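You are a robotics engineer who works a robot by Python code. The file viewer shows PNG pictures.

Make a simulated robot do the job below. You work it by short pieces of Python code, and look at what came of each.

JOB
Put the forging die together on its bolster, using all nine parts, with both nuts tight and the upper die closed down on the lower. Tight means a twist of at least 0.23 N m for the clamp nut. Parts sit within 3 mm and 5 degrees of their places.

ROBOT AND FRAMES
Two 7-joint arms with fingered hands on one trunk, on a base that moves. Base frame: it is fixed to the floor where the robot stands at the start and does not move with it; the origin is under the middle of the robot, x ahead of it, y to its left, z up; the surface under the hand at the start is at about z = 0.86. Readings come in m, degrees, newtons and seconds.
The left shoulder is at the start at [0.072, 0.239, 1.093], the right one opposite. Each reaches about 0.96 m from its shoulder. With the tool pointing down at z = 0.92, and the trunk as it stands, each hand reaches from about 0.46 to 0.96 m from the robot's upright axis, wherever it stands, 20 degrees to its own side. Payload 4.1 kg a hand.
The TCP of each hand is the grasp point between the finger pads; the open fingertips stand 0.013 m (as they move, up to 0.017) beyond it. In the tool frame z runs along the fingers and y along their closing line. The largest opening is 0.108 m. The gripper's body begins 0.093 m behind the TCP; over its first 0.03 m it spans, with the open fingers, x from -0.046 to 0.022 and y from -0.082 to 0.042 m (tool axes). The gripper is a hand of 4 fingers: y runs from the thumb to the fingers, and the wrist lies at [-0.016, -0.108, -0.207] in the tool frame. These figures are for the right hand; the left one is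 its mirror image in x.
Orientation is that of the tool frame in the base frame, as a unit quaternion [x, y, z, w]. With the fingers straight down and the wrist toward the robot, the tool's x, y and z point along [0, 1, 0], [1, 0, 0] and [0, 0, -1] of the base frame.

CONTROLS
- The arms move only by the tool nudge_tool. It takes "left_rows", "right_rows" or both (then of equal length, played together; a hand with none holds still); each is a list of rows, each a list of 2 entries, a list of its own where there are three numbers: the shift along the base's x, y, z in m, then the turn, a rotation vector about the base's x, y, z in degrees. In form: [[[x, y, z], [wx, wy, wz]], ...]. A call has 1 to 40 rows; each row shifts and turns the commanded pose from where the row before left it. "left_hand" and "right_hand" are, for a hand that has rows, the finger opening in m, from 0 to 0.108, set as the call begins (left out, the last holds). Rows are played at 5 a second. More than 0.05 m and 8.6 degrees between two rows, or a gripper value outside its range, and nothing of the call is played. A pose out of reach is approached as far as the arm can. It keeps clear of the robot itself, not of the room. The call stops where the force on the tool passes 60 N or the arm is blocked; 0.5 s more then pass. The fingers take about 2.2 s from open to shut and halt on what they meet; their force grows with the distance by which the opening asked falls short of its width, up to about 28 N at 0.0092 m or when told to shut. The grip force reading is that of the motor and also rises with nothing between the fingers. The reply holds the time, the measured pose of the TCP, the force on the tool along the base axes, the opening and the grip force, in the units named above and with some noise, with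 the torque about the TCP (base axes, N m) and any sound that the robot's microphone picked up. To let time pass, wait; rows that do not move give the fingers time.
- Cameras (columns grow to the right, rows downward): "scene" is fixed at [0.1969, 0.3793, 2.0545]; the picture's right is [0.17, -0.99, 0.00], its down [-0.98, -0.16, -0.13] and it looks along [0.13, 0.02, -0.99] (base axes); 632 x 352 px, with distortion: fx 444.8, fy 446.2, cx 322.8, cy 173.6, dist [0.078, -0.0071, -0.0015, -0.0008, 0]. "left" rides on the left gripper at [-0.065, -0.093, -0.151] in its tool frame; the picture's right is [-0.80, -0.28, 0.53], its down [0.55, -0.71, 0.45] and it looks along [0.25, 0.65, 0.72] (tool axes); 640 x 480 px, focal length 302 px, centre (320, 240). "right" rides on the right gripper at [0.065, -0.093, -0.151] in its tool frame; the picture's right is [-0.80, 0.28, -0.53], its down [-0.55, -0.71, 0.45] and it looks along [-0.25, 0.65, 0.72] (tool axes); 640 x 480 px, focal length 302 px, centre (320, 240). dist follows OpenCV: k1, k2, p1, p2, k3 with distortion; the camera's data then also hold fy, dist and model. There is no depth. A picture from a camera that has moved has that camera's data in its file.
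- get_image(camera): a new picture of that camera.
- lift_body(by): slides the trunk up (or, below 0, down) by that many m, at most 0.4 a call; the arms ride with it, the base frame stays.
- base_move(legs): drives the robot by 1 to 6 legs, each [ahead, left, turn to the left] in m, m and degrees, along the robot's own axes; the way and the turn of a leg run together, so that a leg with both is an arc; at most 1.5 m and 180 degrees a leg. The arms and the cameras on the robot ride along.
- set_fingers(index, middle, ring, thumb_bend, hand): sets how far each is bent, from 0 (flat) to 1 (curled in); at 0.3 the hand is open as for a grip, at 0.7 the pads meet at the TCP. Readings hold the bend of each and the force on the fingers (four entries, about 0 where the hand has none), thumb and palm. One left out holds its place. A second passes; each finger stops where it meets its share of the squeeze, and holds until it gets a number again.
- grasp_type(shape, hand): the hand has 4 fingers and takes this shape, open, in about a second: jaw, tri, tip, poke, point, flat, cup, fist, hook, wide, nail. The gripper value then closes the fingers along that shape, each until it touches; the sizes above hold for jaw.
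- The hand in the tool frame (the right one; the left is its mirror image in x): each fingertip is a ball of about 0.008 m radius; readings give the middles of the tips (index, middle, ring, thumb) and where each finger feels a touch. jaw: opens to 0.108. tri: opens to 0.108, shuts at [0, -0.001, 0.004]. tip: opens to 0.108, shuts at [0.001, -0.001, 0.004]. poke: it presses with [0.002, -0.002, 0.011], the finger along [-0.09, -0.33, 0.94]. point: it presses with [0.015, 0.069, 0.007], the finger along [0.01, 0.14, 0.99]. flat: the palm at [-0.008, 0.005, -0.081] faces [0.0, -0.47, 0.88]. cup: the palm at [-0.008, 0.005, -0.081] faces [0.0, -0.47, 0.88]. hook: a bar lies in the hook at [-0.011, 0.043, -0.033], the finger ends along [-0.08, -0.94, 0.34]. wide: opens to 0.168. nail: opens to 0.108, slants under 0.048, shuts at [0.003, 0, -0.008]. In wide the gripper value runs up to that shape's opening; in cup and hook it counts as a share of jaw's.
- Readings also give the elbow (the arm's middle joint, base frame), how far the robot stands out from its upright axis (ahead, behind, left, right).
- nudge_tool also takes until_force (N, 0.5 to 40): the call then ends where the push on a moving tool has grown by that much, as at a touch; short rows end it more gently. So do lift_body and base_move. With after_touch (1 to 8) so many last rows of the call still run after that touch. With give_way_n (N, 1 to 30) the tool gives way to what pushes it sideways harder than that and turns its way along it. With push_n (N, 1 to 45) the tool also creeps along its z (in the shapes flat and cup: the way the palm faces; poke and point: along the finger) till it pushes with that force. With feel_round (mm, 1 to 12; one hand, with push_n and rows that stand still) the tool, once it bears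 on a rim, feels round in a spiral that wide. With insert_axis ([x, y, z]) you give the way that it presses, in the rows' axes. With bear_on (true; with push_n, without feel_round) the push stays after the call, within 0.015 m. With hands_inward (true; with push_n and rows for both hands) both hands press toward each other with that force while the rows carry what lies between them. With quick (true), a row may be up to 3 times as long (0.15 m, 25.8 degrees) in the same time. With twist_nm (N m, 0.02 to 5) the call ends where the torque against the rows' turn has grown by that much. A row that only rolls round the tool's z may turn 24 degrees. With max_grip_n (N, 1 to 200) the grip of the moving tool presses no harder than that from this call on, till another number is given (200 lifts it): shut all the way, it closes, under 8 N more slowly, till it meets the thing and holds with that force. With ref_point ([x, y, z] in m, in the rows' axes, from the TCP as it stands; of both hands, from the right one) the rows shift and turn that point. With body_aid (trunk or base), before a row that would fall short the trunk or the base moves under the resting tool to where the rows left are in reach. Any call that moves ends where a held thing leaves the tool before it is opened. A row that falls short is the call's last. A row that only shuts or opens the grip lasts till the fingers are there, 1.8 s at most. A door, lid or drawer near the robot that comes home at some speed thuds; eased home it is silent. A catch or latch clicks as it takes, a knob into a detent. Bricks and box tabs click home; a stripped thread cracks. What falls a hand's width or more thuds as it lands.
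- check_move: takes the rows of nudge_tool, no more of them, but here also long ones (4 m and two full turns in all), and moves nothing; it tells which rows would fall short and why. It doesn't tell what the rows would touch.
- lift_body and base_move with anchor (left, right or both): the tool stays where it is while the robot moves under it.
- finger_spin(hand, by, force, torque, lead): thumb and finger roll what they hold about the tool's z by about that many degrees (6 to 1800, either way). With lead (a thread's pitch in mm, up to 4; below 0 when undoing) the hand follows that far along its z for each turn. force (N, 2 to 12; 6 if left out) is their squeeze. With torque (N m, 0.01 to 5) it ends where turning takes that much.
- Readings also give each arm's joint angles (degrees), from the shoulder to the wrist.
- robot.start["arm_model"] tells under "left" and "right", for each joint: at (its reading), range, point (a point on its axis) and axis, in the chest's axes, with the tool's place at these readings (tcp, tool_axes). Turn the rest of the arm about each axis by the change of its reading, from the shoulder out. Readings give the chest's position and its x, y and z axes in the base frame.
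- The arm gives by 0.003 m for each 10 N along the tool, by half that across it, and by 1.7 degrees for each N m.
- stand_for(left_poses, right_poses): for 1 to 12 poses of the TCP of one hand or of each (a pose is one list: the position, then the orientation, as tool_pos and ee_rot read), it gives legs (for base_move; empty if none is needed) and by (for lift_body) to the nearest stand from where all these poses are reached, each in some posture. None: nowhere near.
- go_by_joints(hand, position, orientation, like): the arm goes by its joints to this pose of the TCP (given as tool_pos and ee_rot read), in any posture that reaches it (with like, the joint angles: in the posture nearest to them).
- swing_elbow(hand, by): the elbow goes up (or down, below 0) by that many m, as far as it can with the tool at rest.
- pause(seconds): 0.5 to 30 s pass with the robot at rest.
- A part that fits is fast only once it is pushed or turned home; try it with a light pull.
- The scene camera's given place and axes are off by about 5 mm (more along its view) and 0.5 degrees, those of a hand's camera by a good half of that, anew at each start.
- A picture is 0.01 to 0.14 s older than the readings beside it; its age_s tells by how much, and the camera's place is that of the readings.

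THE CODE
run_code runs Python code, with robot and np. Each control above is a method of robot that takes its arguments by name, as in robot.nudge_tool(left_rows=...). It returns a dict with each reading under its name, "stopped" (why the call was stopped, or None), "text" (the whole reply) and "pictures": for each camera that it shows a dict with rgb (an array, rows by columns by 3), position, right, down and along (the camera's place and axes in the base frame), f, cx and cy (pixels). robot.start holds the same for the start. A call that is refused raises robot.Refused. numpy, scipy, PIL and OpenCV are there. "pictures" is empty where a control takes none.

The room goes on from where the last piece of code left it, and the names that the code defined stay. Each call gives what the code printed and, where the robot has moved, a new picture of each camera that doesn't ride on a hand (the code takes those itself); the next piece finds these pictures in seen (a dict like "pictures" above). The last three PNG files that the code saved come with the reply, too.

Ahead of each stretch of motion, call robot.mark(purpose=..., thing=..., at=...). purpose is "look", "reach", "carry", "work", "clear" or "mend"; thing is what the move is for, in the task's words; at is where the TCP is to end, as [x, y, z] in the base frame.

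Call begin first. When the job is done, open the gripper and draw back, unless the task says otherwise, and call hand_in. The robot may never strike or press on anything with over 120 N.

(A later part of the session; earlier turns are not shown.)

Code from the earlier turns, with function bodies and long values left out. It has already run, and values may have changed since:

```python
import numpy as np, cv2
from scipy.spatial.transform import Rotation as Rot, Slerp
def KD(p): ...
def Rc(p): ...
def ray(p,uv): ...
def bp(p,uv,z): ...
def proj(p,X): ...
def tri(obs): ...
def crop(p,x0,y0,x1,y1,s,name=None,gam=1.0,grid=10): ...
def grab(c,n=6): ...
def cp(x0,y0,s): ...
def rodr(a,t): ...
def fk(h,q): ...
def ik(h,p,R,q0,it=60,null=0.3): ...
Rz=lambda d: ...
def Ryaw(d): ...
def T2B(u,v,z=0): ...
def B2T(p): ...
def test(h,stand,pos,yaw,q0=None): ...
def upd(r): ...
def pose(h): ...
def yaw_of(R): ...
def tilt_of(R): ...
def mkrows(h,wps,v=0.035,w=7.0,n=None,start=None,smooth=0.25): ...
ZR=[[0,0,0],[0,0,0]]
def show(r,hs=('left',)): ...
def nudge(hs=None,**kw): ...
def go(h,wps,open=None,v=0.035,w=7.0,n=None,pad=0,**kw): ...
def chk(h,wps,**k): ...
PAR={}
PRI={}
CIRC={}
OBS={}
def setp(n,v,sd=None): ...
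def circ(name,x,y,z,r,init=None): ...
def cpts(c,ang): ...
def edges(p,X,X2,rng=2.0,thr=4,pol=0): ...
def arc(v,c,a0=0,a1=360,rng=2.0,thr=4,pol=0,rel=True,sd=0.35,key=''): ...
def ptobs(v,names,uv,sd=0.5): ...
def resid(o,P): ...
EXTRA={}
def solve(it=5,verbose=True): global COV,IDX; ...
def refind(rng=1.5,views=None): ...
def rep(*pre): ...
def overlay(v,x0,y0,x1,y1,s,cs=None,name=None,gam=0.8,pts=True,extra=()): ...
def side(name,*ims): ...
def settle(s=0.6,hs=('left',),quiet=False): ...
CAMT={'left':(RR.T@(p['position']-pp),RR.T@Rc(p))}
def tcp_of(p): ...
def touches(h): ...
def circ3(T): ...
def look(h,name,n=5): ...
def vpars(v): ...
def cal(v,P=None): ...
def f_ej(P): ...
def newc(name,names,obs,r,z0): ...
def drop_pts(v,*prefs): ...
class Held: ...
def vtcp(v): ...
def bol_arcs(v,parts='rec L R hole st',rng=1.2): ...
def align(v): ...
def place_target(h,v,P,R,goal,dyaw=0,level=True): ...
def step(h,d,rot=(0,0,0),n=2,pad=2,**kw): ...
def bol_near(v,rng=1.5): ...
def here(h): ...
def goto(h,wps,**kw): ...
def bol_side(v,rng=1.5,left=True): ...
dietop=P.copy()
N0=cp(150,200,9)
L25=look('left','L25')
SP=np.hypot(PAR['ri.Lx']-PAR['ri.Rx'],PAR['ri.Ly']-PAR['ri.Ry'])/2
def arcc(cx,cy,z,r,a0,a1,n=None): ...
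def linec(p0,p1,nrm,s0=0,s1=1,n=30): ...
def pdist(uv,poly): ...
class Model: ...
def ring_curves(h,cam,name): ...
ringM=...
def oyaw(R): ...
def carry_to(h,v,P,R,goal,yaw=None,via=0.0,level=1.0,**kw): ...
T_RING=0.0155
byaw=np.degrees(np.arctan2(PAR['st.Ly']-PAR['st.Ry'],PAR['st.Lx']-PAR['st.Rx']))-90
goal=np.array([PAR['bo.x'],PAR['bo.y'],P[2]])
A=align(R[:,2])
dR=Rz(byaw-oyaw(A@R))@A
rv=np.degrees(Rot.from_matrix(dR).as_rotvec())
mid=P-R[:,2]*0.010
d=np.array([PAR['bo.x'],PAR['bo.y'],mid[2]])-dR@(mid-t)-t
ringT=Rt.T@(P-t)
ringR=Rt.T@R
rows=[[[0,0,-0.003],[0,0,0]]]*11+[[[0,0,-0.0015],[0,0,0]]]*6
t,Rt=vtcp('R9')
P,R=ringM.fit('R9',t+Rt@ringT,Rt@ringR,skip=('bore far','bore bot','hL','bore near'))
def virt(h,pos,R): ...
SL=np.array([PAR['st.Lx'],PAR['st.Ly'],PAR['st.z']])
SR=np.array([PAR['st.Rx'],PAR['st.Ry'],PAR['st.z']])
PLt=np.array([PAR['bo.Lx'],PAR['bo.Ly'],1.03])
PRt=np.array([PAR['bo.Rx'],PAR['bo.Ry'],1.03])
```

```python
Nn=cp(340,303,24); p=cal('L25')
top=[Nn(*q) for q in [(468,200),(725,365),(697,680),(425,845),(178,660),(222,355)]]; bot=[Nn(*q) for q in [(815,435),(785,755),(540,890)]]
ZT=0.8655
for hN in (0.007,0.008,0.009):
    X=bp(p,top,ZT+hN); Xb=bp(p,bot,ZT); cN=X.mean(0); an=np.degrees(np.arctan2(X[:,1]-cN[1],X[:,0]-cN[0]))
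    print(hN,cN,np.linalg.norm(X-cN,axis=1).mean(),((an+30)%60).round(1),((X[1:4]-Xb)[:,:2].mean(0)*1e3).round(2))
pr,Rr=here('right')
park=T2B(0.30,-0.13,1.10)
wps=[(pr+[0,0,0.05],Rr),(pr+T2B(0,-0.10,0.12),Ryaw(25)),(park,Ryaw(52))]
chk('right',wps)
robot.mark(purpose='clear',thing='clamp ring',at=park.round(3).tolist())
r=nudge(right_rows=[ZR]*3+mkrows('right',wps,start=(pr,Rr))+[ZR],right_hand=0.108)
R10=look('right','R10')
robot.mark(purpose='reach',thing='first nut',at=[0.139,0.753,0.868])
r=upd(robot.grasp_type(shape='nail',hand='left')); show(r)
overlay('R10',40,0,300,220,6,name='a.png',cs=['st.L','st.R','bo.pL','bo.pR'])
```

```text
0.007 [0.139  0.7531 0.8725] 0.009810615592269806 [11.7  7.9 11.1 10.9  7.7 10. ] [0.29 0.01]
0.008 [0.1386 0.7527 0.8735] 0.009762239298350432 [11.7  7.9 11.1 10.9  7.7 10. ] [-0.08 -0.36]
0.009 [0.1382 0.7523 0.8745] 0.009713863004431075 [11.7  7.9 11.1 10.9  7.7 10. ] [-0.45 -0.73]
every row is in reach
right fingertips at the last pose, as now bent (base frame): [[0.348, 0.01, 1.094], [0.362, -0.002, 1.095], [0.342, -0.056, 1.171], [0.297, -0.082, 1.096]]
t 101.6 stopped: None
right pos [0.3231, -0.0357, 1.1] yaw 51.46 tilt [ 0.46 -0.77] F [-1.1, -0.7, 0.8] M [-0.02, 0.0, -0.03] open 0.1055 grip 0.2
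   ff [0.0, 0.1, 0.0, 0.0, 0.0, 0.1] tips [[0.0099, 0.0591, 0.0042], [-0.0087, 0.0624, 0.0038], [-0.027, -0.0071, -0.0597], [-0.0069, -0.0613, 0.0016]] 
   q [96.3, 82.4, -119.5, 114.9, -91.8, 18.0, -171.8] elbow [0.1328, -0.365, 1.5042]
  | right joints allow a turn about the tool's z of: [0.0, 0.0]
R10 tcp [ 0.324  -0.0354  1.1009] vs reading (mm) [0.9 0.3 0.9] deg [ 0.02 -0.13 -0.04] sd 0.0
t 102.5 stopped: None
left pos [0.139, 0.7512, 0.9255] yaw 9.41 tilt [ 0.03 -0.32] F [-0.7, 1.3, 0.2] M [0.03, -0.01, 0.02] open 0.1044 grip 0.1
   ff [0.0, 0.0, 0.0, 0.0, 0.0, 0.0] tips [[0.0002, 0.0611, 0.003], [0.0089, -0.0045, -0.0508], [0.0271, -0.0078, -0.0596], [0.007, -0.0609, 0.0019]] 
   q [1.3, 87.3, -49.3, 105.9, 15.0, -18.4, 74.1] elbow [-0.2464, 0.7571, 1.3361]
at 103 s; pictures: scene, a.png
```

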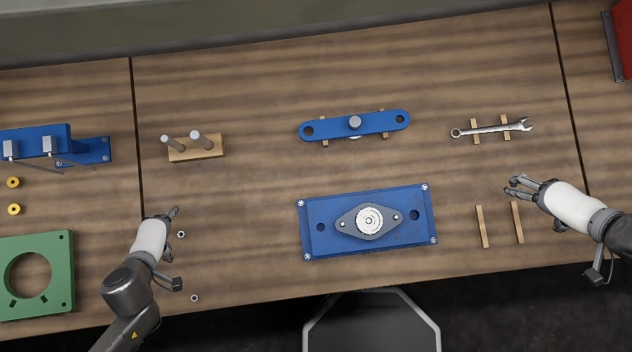

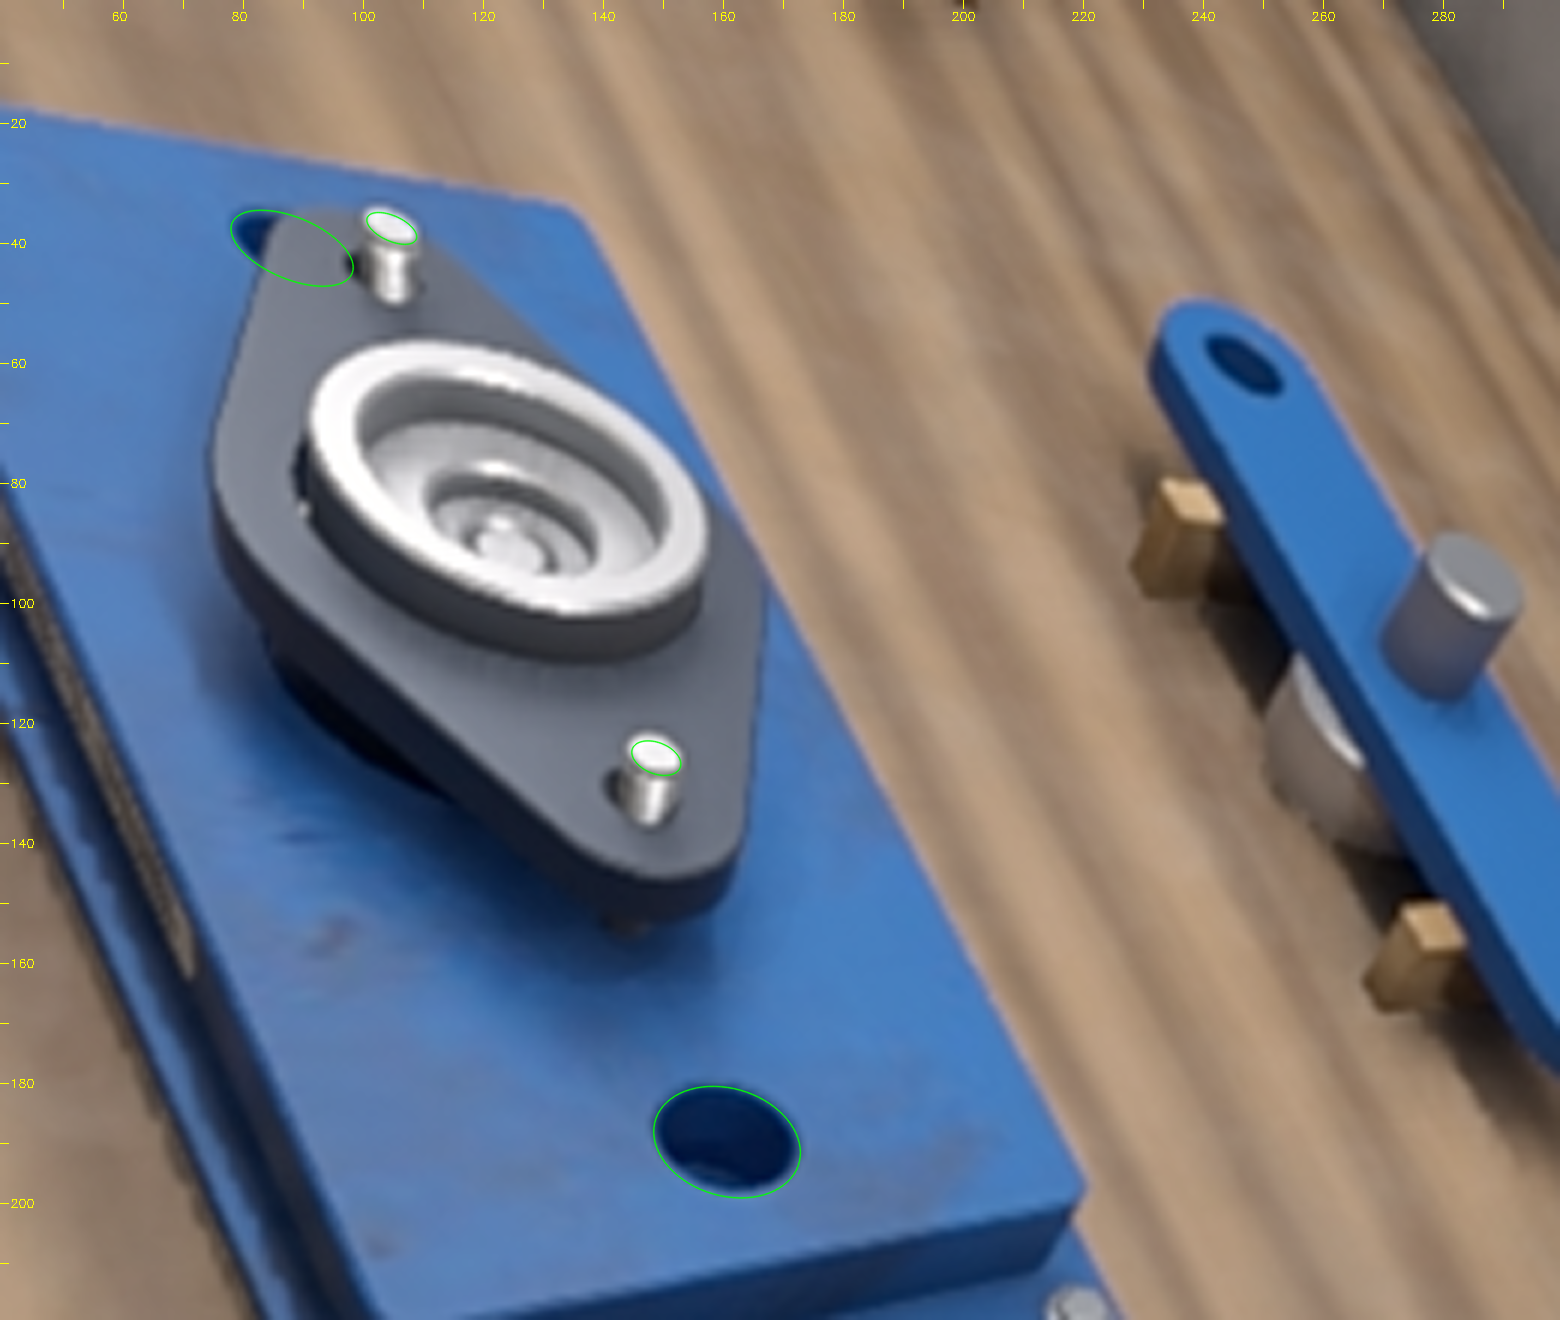

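```python
nut1=np.array([0.1388,0.7529,ZT]); R=Ryaw(9.9)
r=goto('left',[(nut1+[0,0,0.020]-R@[-0.002,0,0],R)],open=0.027,v=0.008,pad=3)
L26=look('left','L26'); t,Rt=vtcp('L26'); print('nut base in tool',Rt.T@(nut1-t))
def hexc(c,yaw,z,r=0.0098):
    a=np.radians(yaw+30+60*np.arange(7)); return np.c_[c[0]+r*np.cos(a),c[1]+r*np.sin(a),np.full(7,z)]
def tipmarks(v,im,x0,y0,s,idx=(0,3),rad=0.006):
    p=cal(v); t,Rt=vtcp(v)
    for i in idx:
        X=t+Rt@p['tips'][i]; uv=(proj(p,X)-[x0,y0]+.5)*s; cv2.circle(im,tuple(uv.astype(int)),int(s*rad*302/np.linalg.norm(X-p['position'])),(0,255,255),1)
    return im
im=overlay('L26',260,220,400,380,7,[],extra=[hexc(nut1,9.9,ZT+0.008)],gam=0.7); side('a.png',tipmarks('L26',im,260,220,7))
```

```text
t 105.0 stopped: None
left pos [0.1383, 0.7558, 0.885] yaw 9.82 tilt [-0.05 -0.41] F [0.1, -0.3, -0.5] M [-0.01, 0.03, -0.01] open 0.0263 grip 0.0
   ff [0.0, 0.0, 0.0, 0.0, 0.0, 0.0] tips [[-0.0019, 0.0212, -0.007], [0.0094, -0.0041, -0.0514], [0.0276, -0.0066, -0.0601], [0.0009, -0.0221, -0.0086]] 
   q [1.0, 81.6, -49.5, 100.6, 13.4, -17.8, 72.1] elbow [-0.2457, 0.7533, 1.2942]
  | left joints allow a turn about the tool's z of: [320.0, -140.0]
   miss mm [-0.6  0.9 -0.5]
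L26 tcp [0.1373 0.7557 0.8851] vs reading (mm) [-1.  -0.1  0.1] deg [ 0.15 -0.   -0.05] sd 0.0
nut base in tool [-0.0029  0.0005  0.0195]
at 105 s; pictures: scene, a.png
```

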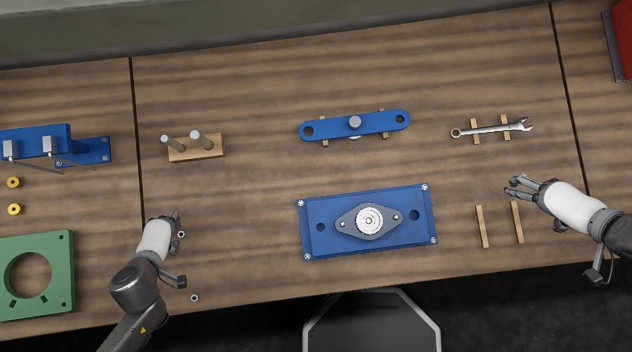

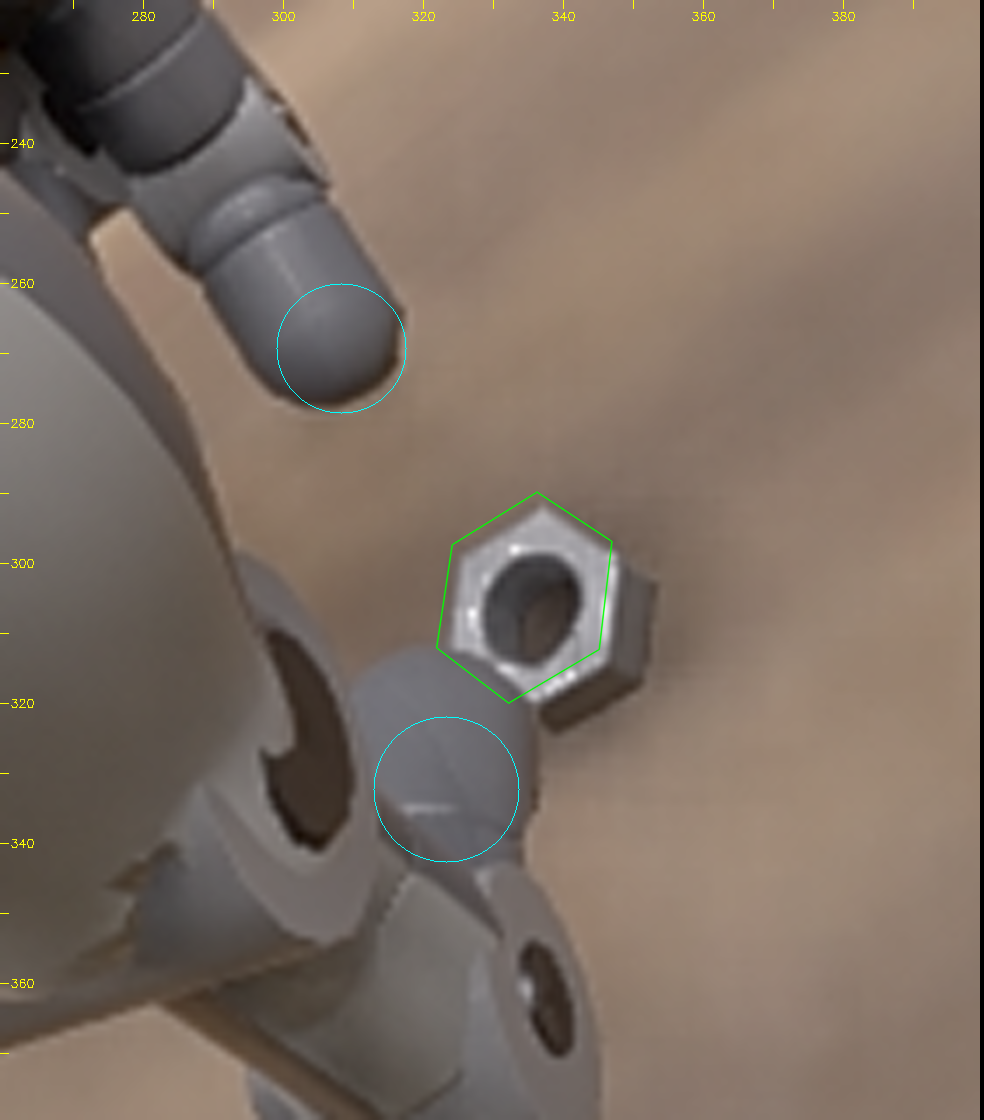

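```python
def nut_curves(h,cam,name):
    out=[]; af=h['af']; s=af/np.sqrt(3)/2*2
    for k in range(6):
        a=np.radians(60*k); n=np.array([np.cos(a),np.sin(a),0]); tt_=np.array([-n[1],n[0],0]); e=af/np.sqrt(3)/2
        out.append((f'e{k}',linec(n*af/2-tt_*e,n*af/2+tt_*e,n,0.15,0.85,9),-1))
        if n@cam>0.03: out.append((f'b{k}',linec(n*af/2-tt_*e-[0,0,h['H']],n*af/2+tt_*e-[0,0,h['H']],n,0.15,0.85,7),0))
    out.append(('hole',arcc(0,0,0,h['rh'],0,360,24),1))
    return out
nutM=Model(nut_curves,dict(af=0.0168,H=0.008,rh=0.0051),dict(af=0.0004,H=0.001,rh=0.0005))
nutM.fit('L25',nut1+[0,0,0.008],Rz(9.9),sd_p=(0.002,0.002,0.0001),sd_r=(0.01,0.01,3),fit_shape=True,rngs=(1.5,1))
P,R=nutM.fit('L26',nut1+[0,0,0.008],Rz(9.9),sd_p=(0.002,0.002,0.0001),sd_r=(0.01,0.01,3),rngs=(2.5,1.2),skip=('e3','b3'))
side('a.png',nutM.draw('L26',310,280,365,335,14))
t,Rt=vtcp('L26'); nT=Rt.T@(P-t); print(nT)
d=Rt@np.r_[nT[:2]-[-0.0015,-0.0004],0]; d[2]=0; print(d)
rows=[[(d/2+[0,0,-0.004]).tolist(),[0,0,0]]]*2+[[[0,0,-0.003],[0,0,0]]]*2+[[[0,0,-0.0015],[0,0,0]]]*7
r=nudge(left_rows=rows,until_force=2.5)
L27=look('left','L27'); t,Rt=vtcp('L27'); print(t)
im=overlay('L27',260,220,400,380,6,[],extra=[hexc(P,oyaw(R),P[2])],gam=0.7); side('b.png',tipmarks('L27',im,260,220,6))
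```

```text
P [0.1383 0.7526 0.8735] tilt [-0.  0.] yaw 9.20 sd mm [0.06 0.06 0.1 ] deg [0.01 0.01 0.75] [('e0', 9, 0.08), ('e1', 9, 0.12), ('e2', 9, 0.05), ('e3', 9, 0.09), ('b3', 7, 0.18), ('e4', 9, 0.16), ('b4', 7, 0.3), ('e5', 9, 0.11), ('hole', 24, 0.24)]
{'af': np.float64(16.29), 'H': np.float64(7.97), 'rh': np.float64(5.34)}
P [0.1371 0.7523 0.8735] tilt [-0. -0.] yaw 9.48 sd mm [0.07 0.06 0.1 ] deg [0.01 0.01 0.91] [('e0', 9, 0.14), ('e1', 9, 0.22), ('e4', 9, 0.2), ('b4', 7, 0.21), ('e5', 9, 0.15), ('hole', 24, 0.26)]
[-0.0033 -0.0013  0.0115]
[-0.0005 -0.0019  0.    ]
t 107.7 stopped: None
left pos [0.1386, 0.7548, 0.8611] yaw 9.82 tilt [ 0.12 -0.4 ] F [0.9, -0.8, 1.3] M [-0.02, -0.01, 0.01] open 0.0269 grip 0.1
   ff [1.5, 0.0, 0.0, 0.0, 0.0, 0.0] tips [[-0.0025, 0.0209, -0.008], [0.0094, -0.0041, -0.0514], [0.0276, -0.0066, -0.0601], [0.0009, -0.0221, -0.0086]] 
   q [0.9, 77.9, -49.5, 97.3, 12.2, -17.3, 70.9] elbow [-0.2469, 0.7483, 1.2733]
  | left_touch: [[-0.0049, 0.0178, 0.0004], -, -, -]
  | left joints allow a turn about the tool's z of: [320.0, -150.0]
L27 tcp [0.1373 0.7531 0.8607] vs reading (mm) [-1.3 -1.7 -0.4] deg [ 0.09  0.03 -0.05] sd 0.0
[0.138  0.754  0.8609]
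at 108 s; pictures: scene, a.png, b.png
```

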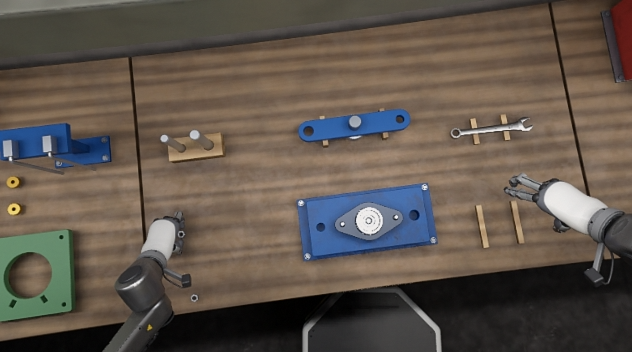

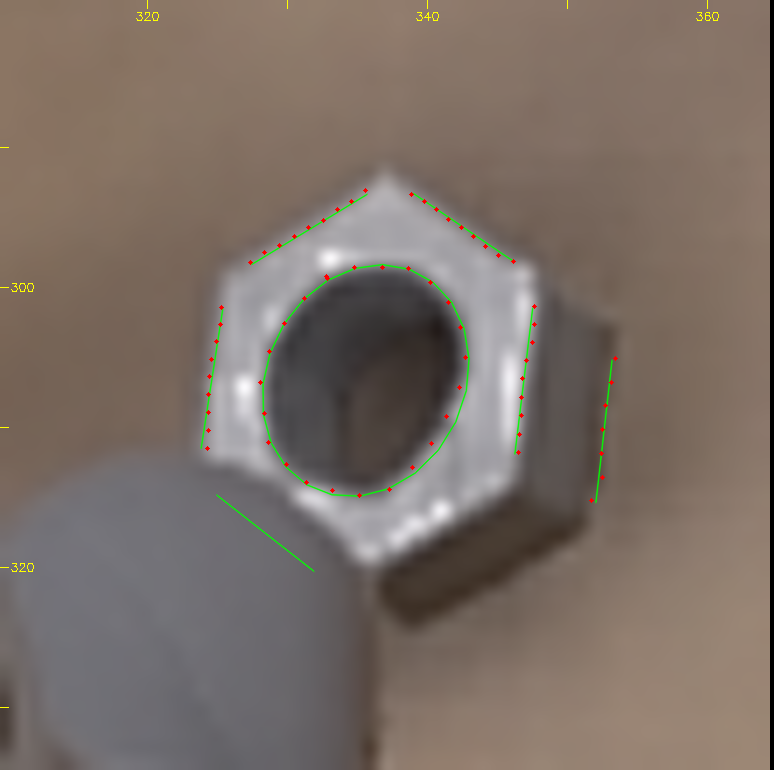

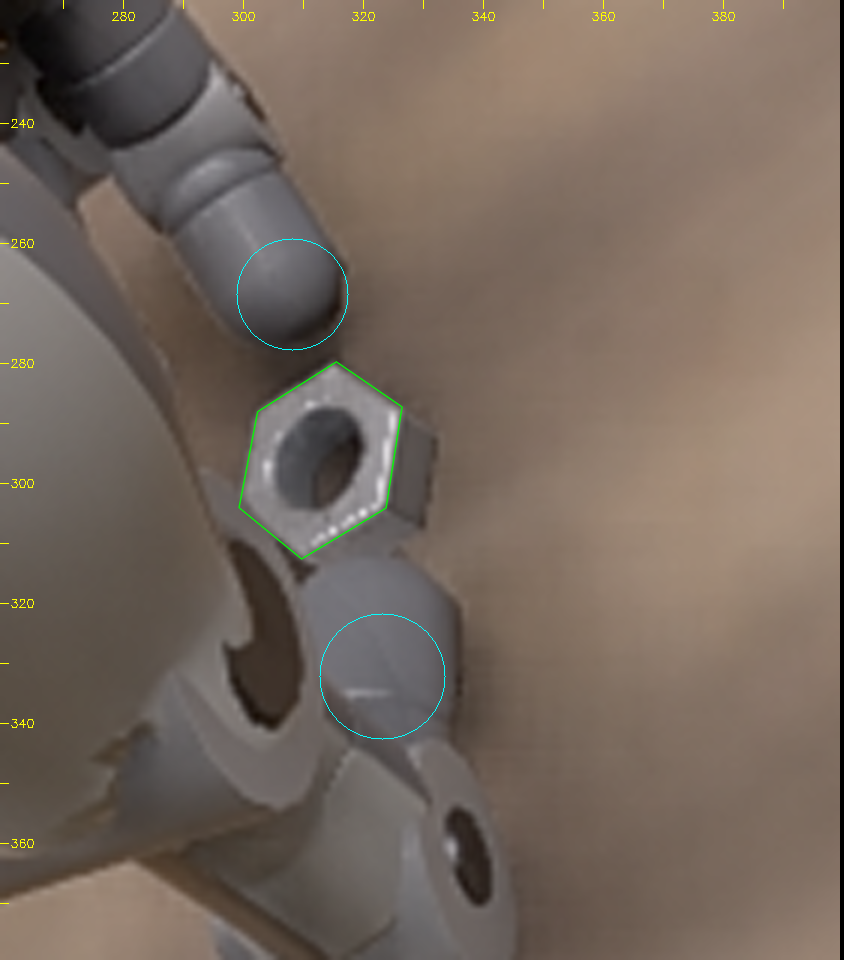

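```python
def vt(v,P):
    p=cal(v,P); cam=p['cam']; d=np.array([P[f'{cam}.t{i}'] for i in range(3)]+[P[f'{cam}.r{i}'] for i in range(3)])
    R=np.array([p['right'],p['down'],p['along']]).T@Rot.from_rotvec(-d[3:]).as_matrix(); pos=p['position']-R@d[:3]; t,Rtc=CAMT[cam]; Rt=R@Rtc.T
    return pos-Rt@t,Rt
setp('tab.true',0.8605,0.01)
EXTRA['tabtrue']=(lambda P:np.array([(P['tab.z']-P['tab.true']-0.0012)/0.0005]),['tab.z','tab.true'])
EXTRA['tabtouch']=(lambda P:np.array([((lambda t,R:t+R@[-0.0049,0.0178,0.0004])(*vt('L27',P))[2]-P['tab.true']+0.0002)/0.0006]),['tab.true']+vpars('L27'))
EXTRA['padtouch']=(lambda P:np.array([((lambda t,R:R.T@(np.array([P['pad.x'],P['pad.y'],P['pad.z']])-t))(*vt('L14',P))[1]+0.0006)/0.0008]),['pad.x','pad.y','pad.z']+vpars('L14'))
arc('L14','pad.top',-20,60,2.5,pol=-1); arc('L14','pad.foot',-15,70,2.5,pol=1); arc('L14','pad.hi',90,270,2.5,pol=1)
circ('n1.h','n1.x','n1.y','n1.z','n1.r',(*P,0.0052))
EXTRA['n1']=(lambda P:np.array([(P['n1.z']-P['tab.true']-0.008)/0.0004]),['n1.z','tab.true'])
PAR['n1.x'],PAR['n1.y']=0.1383,0.7526; arc('L25','n1.h',0,360,1.5,pol=1)
PAR['n1.x'],PAR['n1.y']=0.1371,0.7523; arc('L26','n1.h',0,360,1.5,pol=1); arc('L27','n1.h',0,360,1.5,pol=1)
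ptobs('S0',CIRC['n1.h'][:3],N0(279,309),0.3)
for k in ('d2.x','d2.y','d2.zc'): PRI[k]=(PRI[k][0],0.004)
EXTRA['d2']=(lambda P:np.array([(P['d2.x']-P['bo.x'])/0.0005,(P['d2.y']-P['bo.y'])/0.0005]),['d2.x','d2.y','bo.x','bo.y'])
for c_ in ('st.L','st.R'): arc('R10',c_,0,360,1.5,pol=-1)
bol_arcs('R10','R'); arc('R10','up.hL',0,360,2); arc('R9','st.L',0,360,1.5,pol=-1)
solve(4,verbose=14); rep('tab','n1','bo.','st','left','right','alpha','up','pB','pS','blk','L25','L26','L27')
t,Rt=vtcp('L27'); print('nut top in tool',Rt.T@(np.array([PAR['n1.x'],PAR['n1.y'],PAR['n1.z']])-t))
im=overlay('L27',260,220,400,380,6,['n1.h'],gam=0.7); side('b.png',tipmarks('L27',im,260,220,6,rad=0.007))
```

```text
R9/bo.pL:0.17(21) L14/pad.top:1.25(70) L14/pad.foot:0.11(70) L14/pad.hi:0.12(32) L25/n1.h:0.22(35) L26/n1.h:0.18(41) L27/n1.h:0.20(46) S0/n1.x:0.08(1) R10/st.L:0.12(12) R10/st.R:0.14(15) R10/bo.pRi:0.16(23) R10/bo.pR:0.20(13) R10/up.hL:0.46(31) R9/st.L:0.12(36)
tab.z=0.8627(0.8)  tab.true=0.8612(0.7)
n1.x=0.1380(0.6)  n1.y=0.7536(0.7)  n1.z=0.8691(0.8)  n1.r=0.0053(0.0)
bo.x=0.2493(0.5)  bo.y=0.2817(0.5)  bo.z=0.9038(0.9)  bo.rr=0.0407(0.1)  bo.zr=0.8923(0.9)  bo.rh=0.0157(0.1)  bo.Lx=0.2146(0.5)  bo.Ly=0.3966(0.6)  bo.rL=0.0109(0.1)  bo.Rx=0.2839(0.5)  bo.Ry=0.1667(0.5)  bo.rR=0.0134(0.1)  bo.c=0.0008(0.1)  bo.zc=0.9030(0.9)  bo.rri=0.0396(0.1)  bo.rLi=0.0102(0.0)  bo.rRi=0.0128(0.0)  bo.zh=0.8726(0.9)
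st.Lx=0.2302(0.5)  st.Ly=0.3449(0.6)  st.z=0.9537(0.9)  st.r=0.0041(0.0)  st.Rx=0.2684(0.5)  st.Ry=0.2184(0.5)
left.t0=0.0012(0.6)  left.r0=-0.0036(0.8)  left.t1=0.0016(0.6)  left.r1=0.0036(0.8)  left.t2=0.0017(0.8)  left.r2=-0.0025(0.7)
right.t0=0.0027(0.7)  right.r0=-0.0023(1.0)  right.t1=0.0034(0.6)  right.r1=0.0001(1.1)  right.t2=-0.0012(0.8)  right.r2=-0.0002(0.7)
alpha=0.5352(64.7)
up.x=0.4879(0.8)  up.y=0.3539(0.7)  up.zk=0.9494(1.9)  up.rk=0.0153(0.1)  up.Lx=0.4536(0.6)  up.Ly=0.4693(0.6)  up.z=0.9115(0.9)  up.rL=0.0134(0.1)  up.Rx=0.5233(0.6)  up.Ry=0.2391(0.6)  up.rR=0.0106(0.1)
pB.x=0.3777(1.3)  pB.y=0.7221(1.7)  pB.z=1.0184(7.8)  pB.r=0.0120(50.0)  pB.rf=0.0130(50.0)
pS.x=0.3577(1.2)  pS.y=0.7895(1.9)  pS.z=1.0184(7.1)  pS.r=0.0095(50.0)  pS.rf=0.0105(50.0)
blk.z=0.8962(2.6)
L25.t0=0.0001(0.3)  L25.r0=-0.0006(1.0)  L25.t1=0.0003(0.3)  L25.r1=0.0002(1.0)  L25.t2=-0.0001(0.4)  L25.r2=0.0000(1.0)
L26.t0=-0.0002(0.3)  L26.r0=0.0003(1.0)  L26.t1=-0.0002(0.3)  L26.r1=-0.0002(1.0)  L26.t2=0.0001(0.4)  L26.r2=0.0000(1.0)
L27.t0=-0.0001(0.3)  L27.r0=0.0003(1.0)  L27.t1=-0.0003(0.3)  L27.r1=-0.0001(1.0)  L27.t2=-0.0001(0.4)  L27.r2=0.0000(1.0)
nut top in tool [-0.0004 -0.0002 -0.008 ]
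at 108 s; pictures: b.png
```

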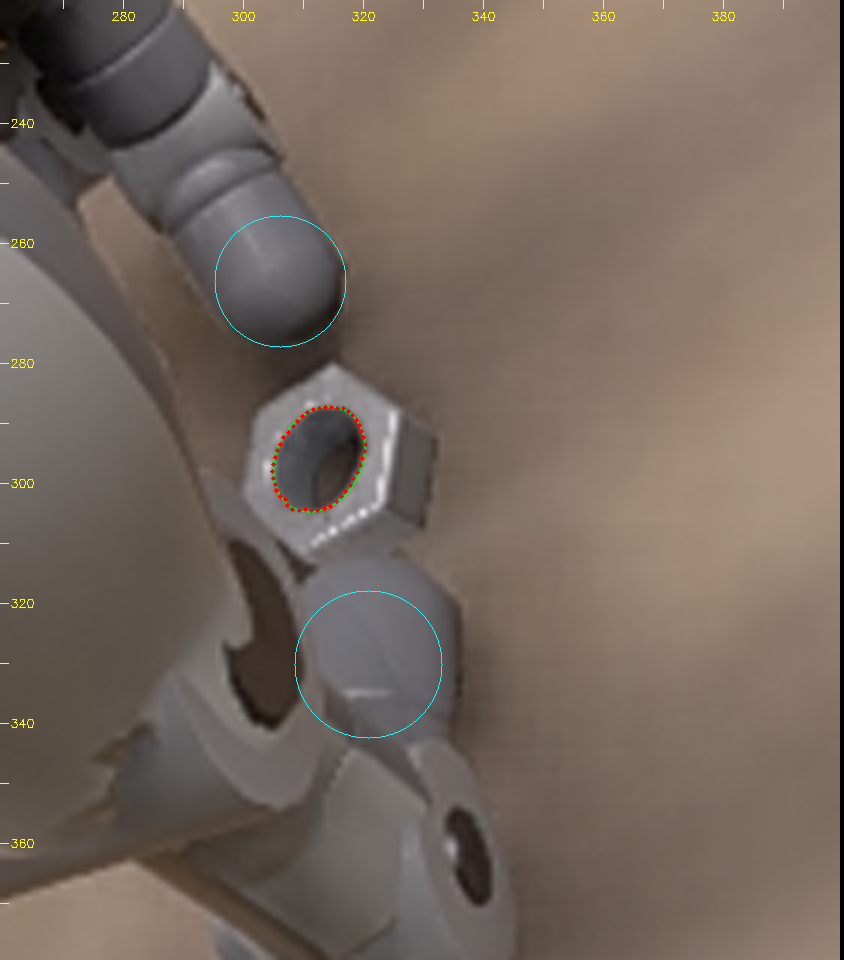

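```python
for k in [('L14','pad.top','')]: del OBS[k]
r=nudge(left_rows=[ZR]*6,left_hand=0.0,max_grip_n=5,push_n=3)
L28=look('left','L28'); t,Rt=vtcp('L28')
im=overlay('L28',260,220,400,380,7,['n1.h'],gam=0.7); side('b.png',tipmarks('L28',im,260,220,7,rad=0.007))
```

```text
t 109.6 stopped: None
left pos [0.1401, 0.7531, 0.8605] yaw 9.82 tilt [ 0.03 -0.32] F [0.3, -0.7, 4.5] M [-0.02, 0.01, 0.02] open 0.0142 grip 4.7
   ff [5.4, 0.0, 0.1, 0.0, 5.1, 0.0] tips [[-0.0016, 0.0143, -0.0076], [0.0093, -0.0026, -0.0607], [0.0273, -0.0064, -0.069], [-0.0011, -0.0139, -0.0087]] 
   q [0.9, 77.8, -49.5, 97.2, 12.2, -17.2, 70.8] elbow [-0.2469, 0.7483, 1.2733]
  | left_touch: [[-0.0029, 0.01, -0.0063], -, -, [-0.002, -0.0072, -0.0069]]
  | left joints allow a turn about the tool's z of: [320.0, -150.0]
L28 tcp [0.1377 0.7528 0.8604] vs reading (mm) [-2.4 -0.3 -0.1] deg [ 0.07  0.05 -0.14] sd 0.0
at 110 s; pictures: scene, b.png
```

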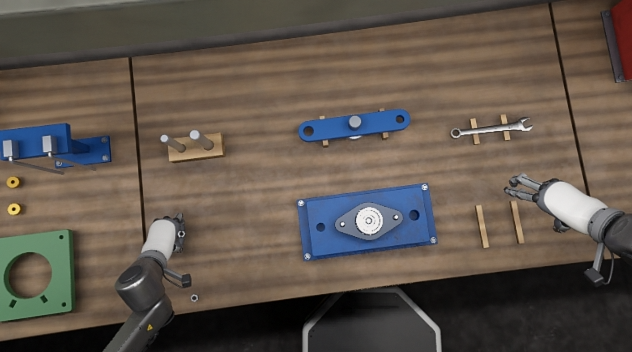

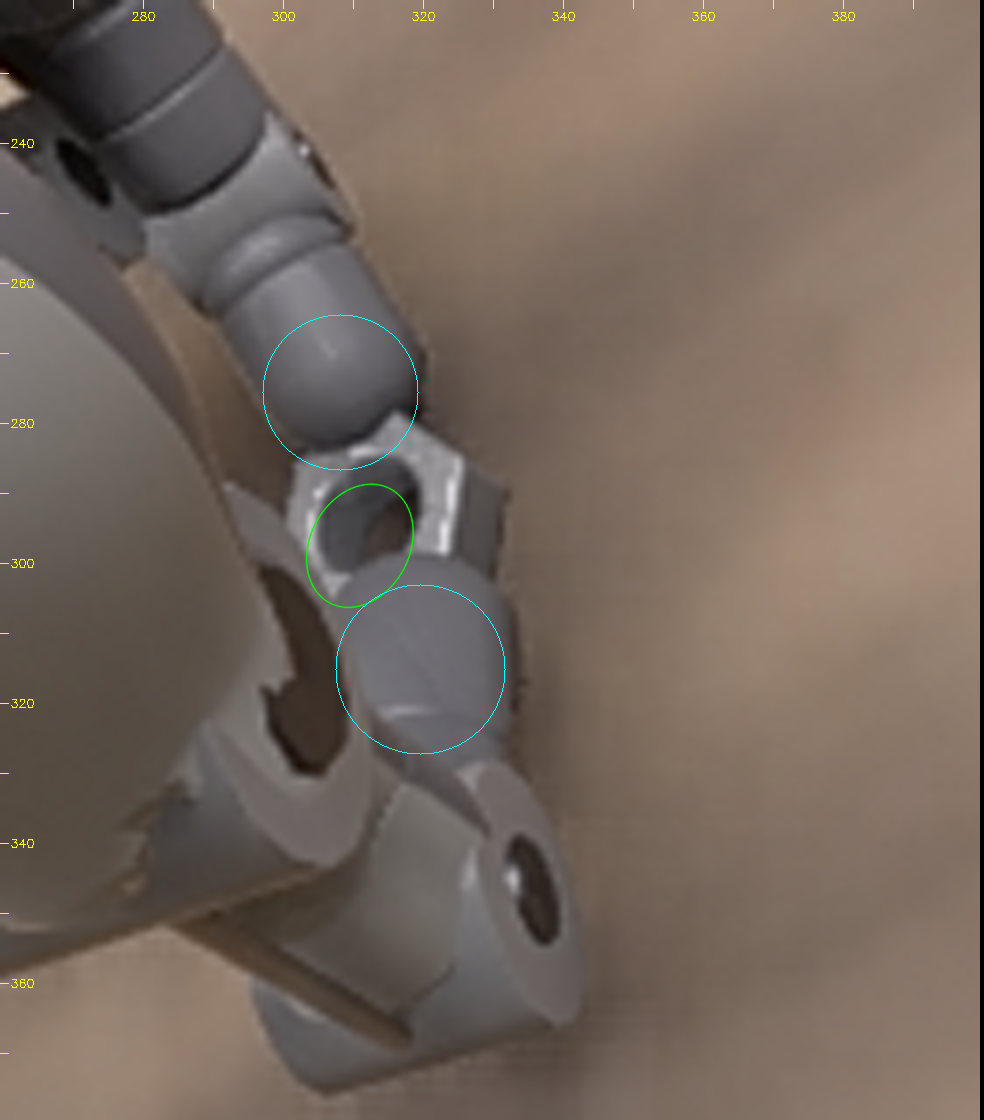

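```python
SL=np.array([PAR['st.Lx'],PAR['st.Ly'],PAR['st.z']]);SR=np.array([PAR['st.Rx'],PAR['st.Ry'],PAR['st.z']])
robot.mark(purpose='carry',thing='first nut',at=SL.round(3).tolist())
t0,R0_=here('left'); t1=t0+[0,0,0.024]
Rn=Ryaw(12); tgt=SL+[0,0,0.016]-Rn@[-0.0015,0.0012,0]
rows=[[[0,0,0.008],[0,0,0]]]*3+mkrows('left',[(t1+[0.01,-0.03,0.05],R0_),(np.array([0.21,0.45,1.0]),Rn),(tgt+[0,0.005,0.018],Rn),(tgt,Rn)],start=(t1,R0_),v=0.03)+[ZR]*2
r=nudge(left_rows=rows)
L29=look('left','L29'); R11=look('right','R11')
im=overlay('L29',270,240,400,380,8,['st.L'],gam=0.7); side('a.png',tipmarks('L29',im,270,240,8,rad=0.007))
overlay('L29',200,100,640,480,3,name='b.png',cs=['st.L','st.R','bo.pL','bo.pR']); overlay('R11',60,0,180,90,10,name='c.png',cs=['st.L'])
```

```text
t 115.6 stopped: None
left pos [0.2289, 0.3484, 0.965] yaw 12.25 tilt [-0.09  0.07] F [0.5, -0.1, 0.2] M [0.0, 0.0, -0.01] open 0.0127 grip 4.8
   ff [3.2, 0.0, 0.0, 0.0, 3.5, 0.1] tips [[-0.0029, 0.0143, -0.0077], [0.0088, -0.0033, -0.0618], [0.0272, -0.0049, -0.068], [-0.0013, -0.013, -0.0086]] 
   q [29.1, 42.3, -67.1, 129.6, 5.3, -91.7, 82.6] elbow [-0.0517, 0.631, 1.126]
  | left_touch: [[-0.0006, 0.0084, -0.0025], -, -, [0.0027, -0.0078, -0.0019]]
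  | left joints allow a turn about the tool's z of: [90.0, -30.0]
L29 tcp [0.2276 0.3474 0.9657] vs reading (mm) [-1.3 -1.   0.7] deg [ 0.2  -0.09 -0.09] sd 0.0
R11 tcp [ 0.3244 -0.0366  1.1011] vs reading (mm) [1.5 1.1 1.8] deg [0.11 0.05 0.04] sd 0.0
at 116 s; pictures: scene, a.png, b.png, c.png
```

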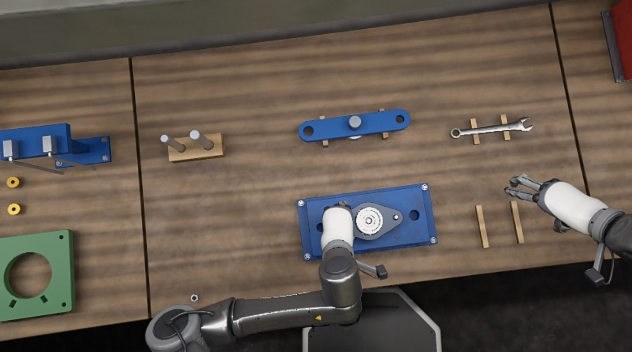

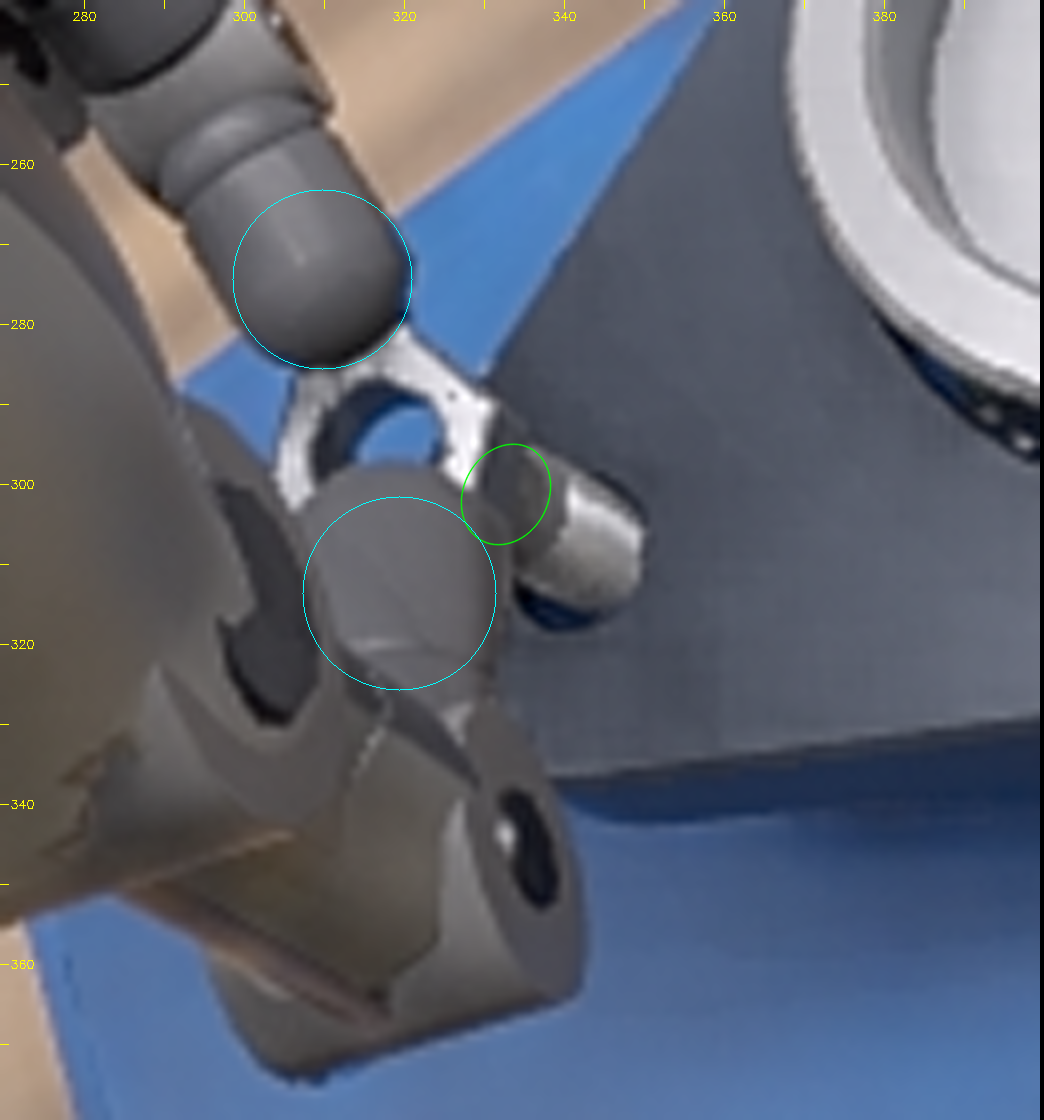

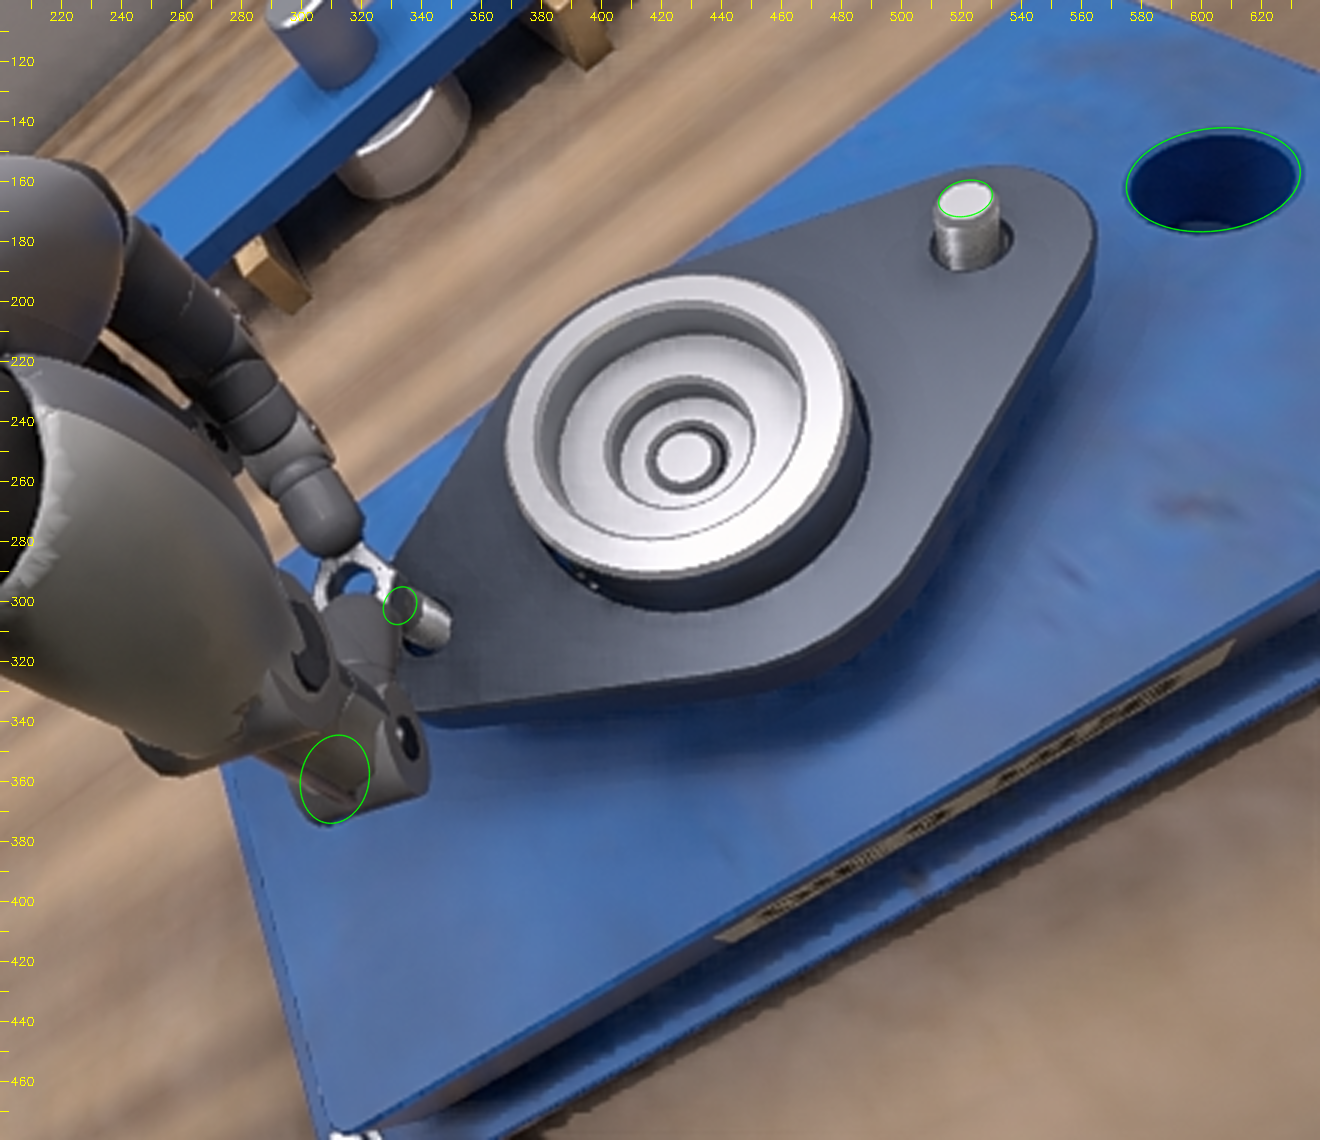

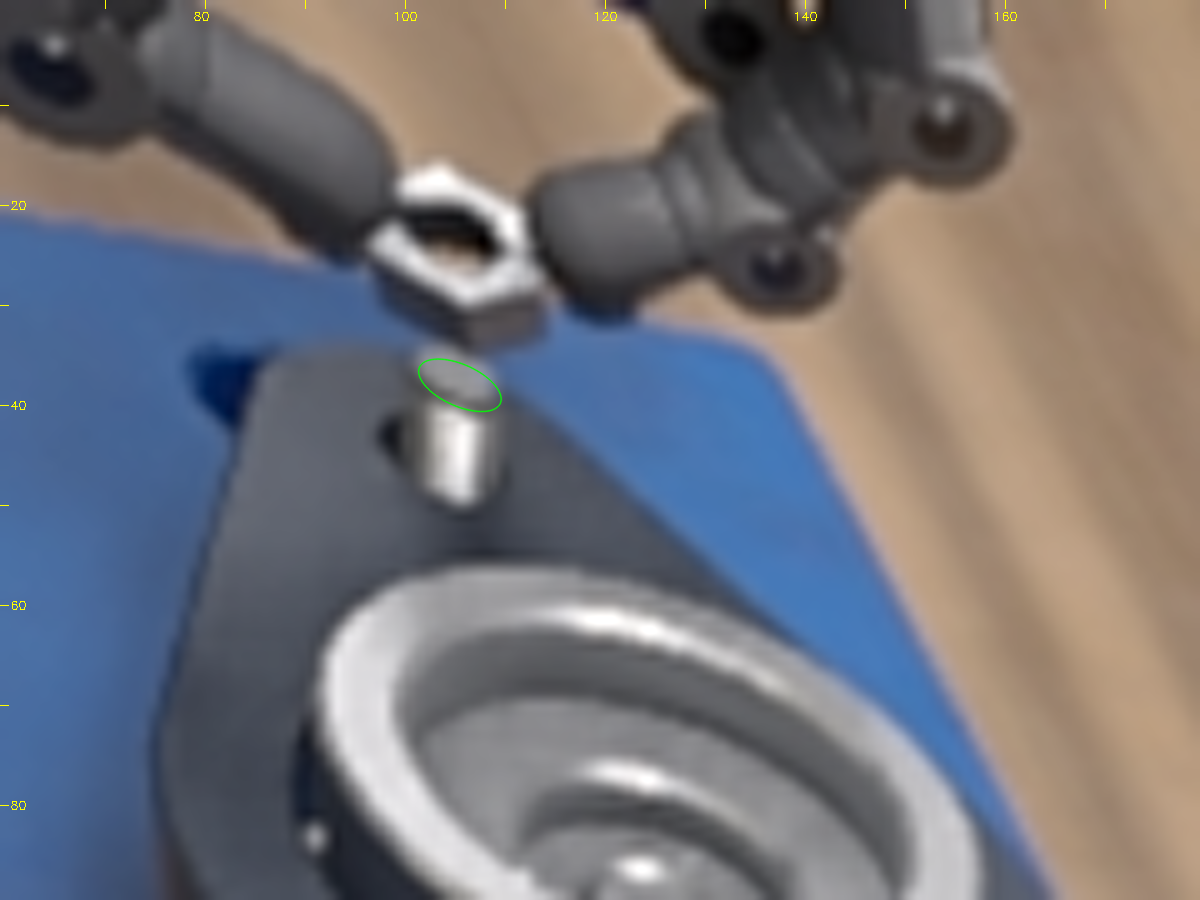

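```python
bol_arcs('L29','R'); arc('L29','st.R',0,360,1.5,pol=-1); bol_arcs('R11','R'); arc('R11','st.R',0,360,1.5,pol=-1); arc('R11','up.hL',0,360,1.5)
circ('d2.t','d2.x','d2.y','d2.z','die.rt'); PAR['d2.z']=PAR['d2.zc']+0.0015
arc('L29','d2.t',-80,80,1.5,pol=-1); arc('L29','d2.rim',110,250,1.5,pol=-1); arc('R11','d2.t',-80,80,1.5,pol=-1);arc('R10','d2.t',-80,80,1.5,pol=-1)
solve(3,verbose=False); refind(1.2,['L29','R11']); solve(2,verbose=10); rep('st','d2','L29','R11')
SL=np.array([PAR['st.Lx'],PAR['st.Ly'],PAR['st.z']]);SR=np.array([PAR['st.Rx'],PAR['st.Ry'],PAR['st.z']])
Ln=cp(270,240,8); Rn_=cp(60,0,10)
X,e=tri([(cal('L29'),Ln(377,452)),(cal('R11'),Rn_(453,233))]); print(X,e,X-SL)
side('a.png',crop(L29,295,270,355,325,16,None,0.7),crop(R11,85,8,125,52,18,None,0.7))
```

```text
L29/bo.pR:0.18(22) L29/st.R:0.13(31) R11/bo.pRi:0.15(23) R11/bo.pR:0.22(13) R11/st.R:0.20(15) R11/up.hL:0.39(30) L29/d2.t:0.23(70) L29/d2.rim:0.31(70) R11/d2.t:0.55(37) R10/d2.t:0.44(20)
st.Lx=0.2299(0.5)  st.Ly=0.3449(0.5)  st.z=0.9539(0.9)  st.r=0.0041(0.0)  st.Rx=0.2681(0.5)  st.Ry=0.2184(0.5)
d2.x=0.2492(0.5)  d2.y=0.2818(0.5)  d2.z=0.9548(0.9)  d2.zc=0.9555(0.9)
L29.t0=-0.0002(0.2)  L29.r0=0.0008(0.9)  L29.t1=-0.0003(0.2)  L29.r1=-0.0011(0.8)  L29.t2=-0.0005(0.3)  L29.r2=0.0000(0.7)
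R11.t0=0.0001(0.3)  R11.r0=-0.0013(0.7)  R11.t1=0.0004(0.3)  R11.r1=-0.0004(0.8)  R11.t2=-0.0002(0.3)  R11.r2=0.0007(0.8)
[0.2291 0.347  0.9703] [array([-0.1, -0.1]), array([-0.,  0.])] [-0.0008  0.0022  0.0165]
at 116 s; pictures: a.png
```

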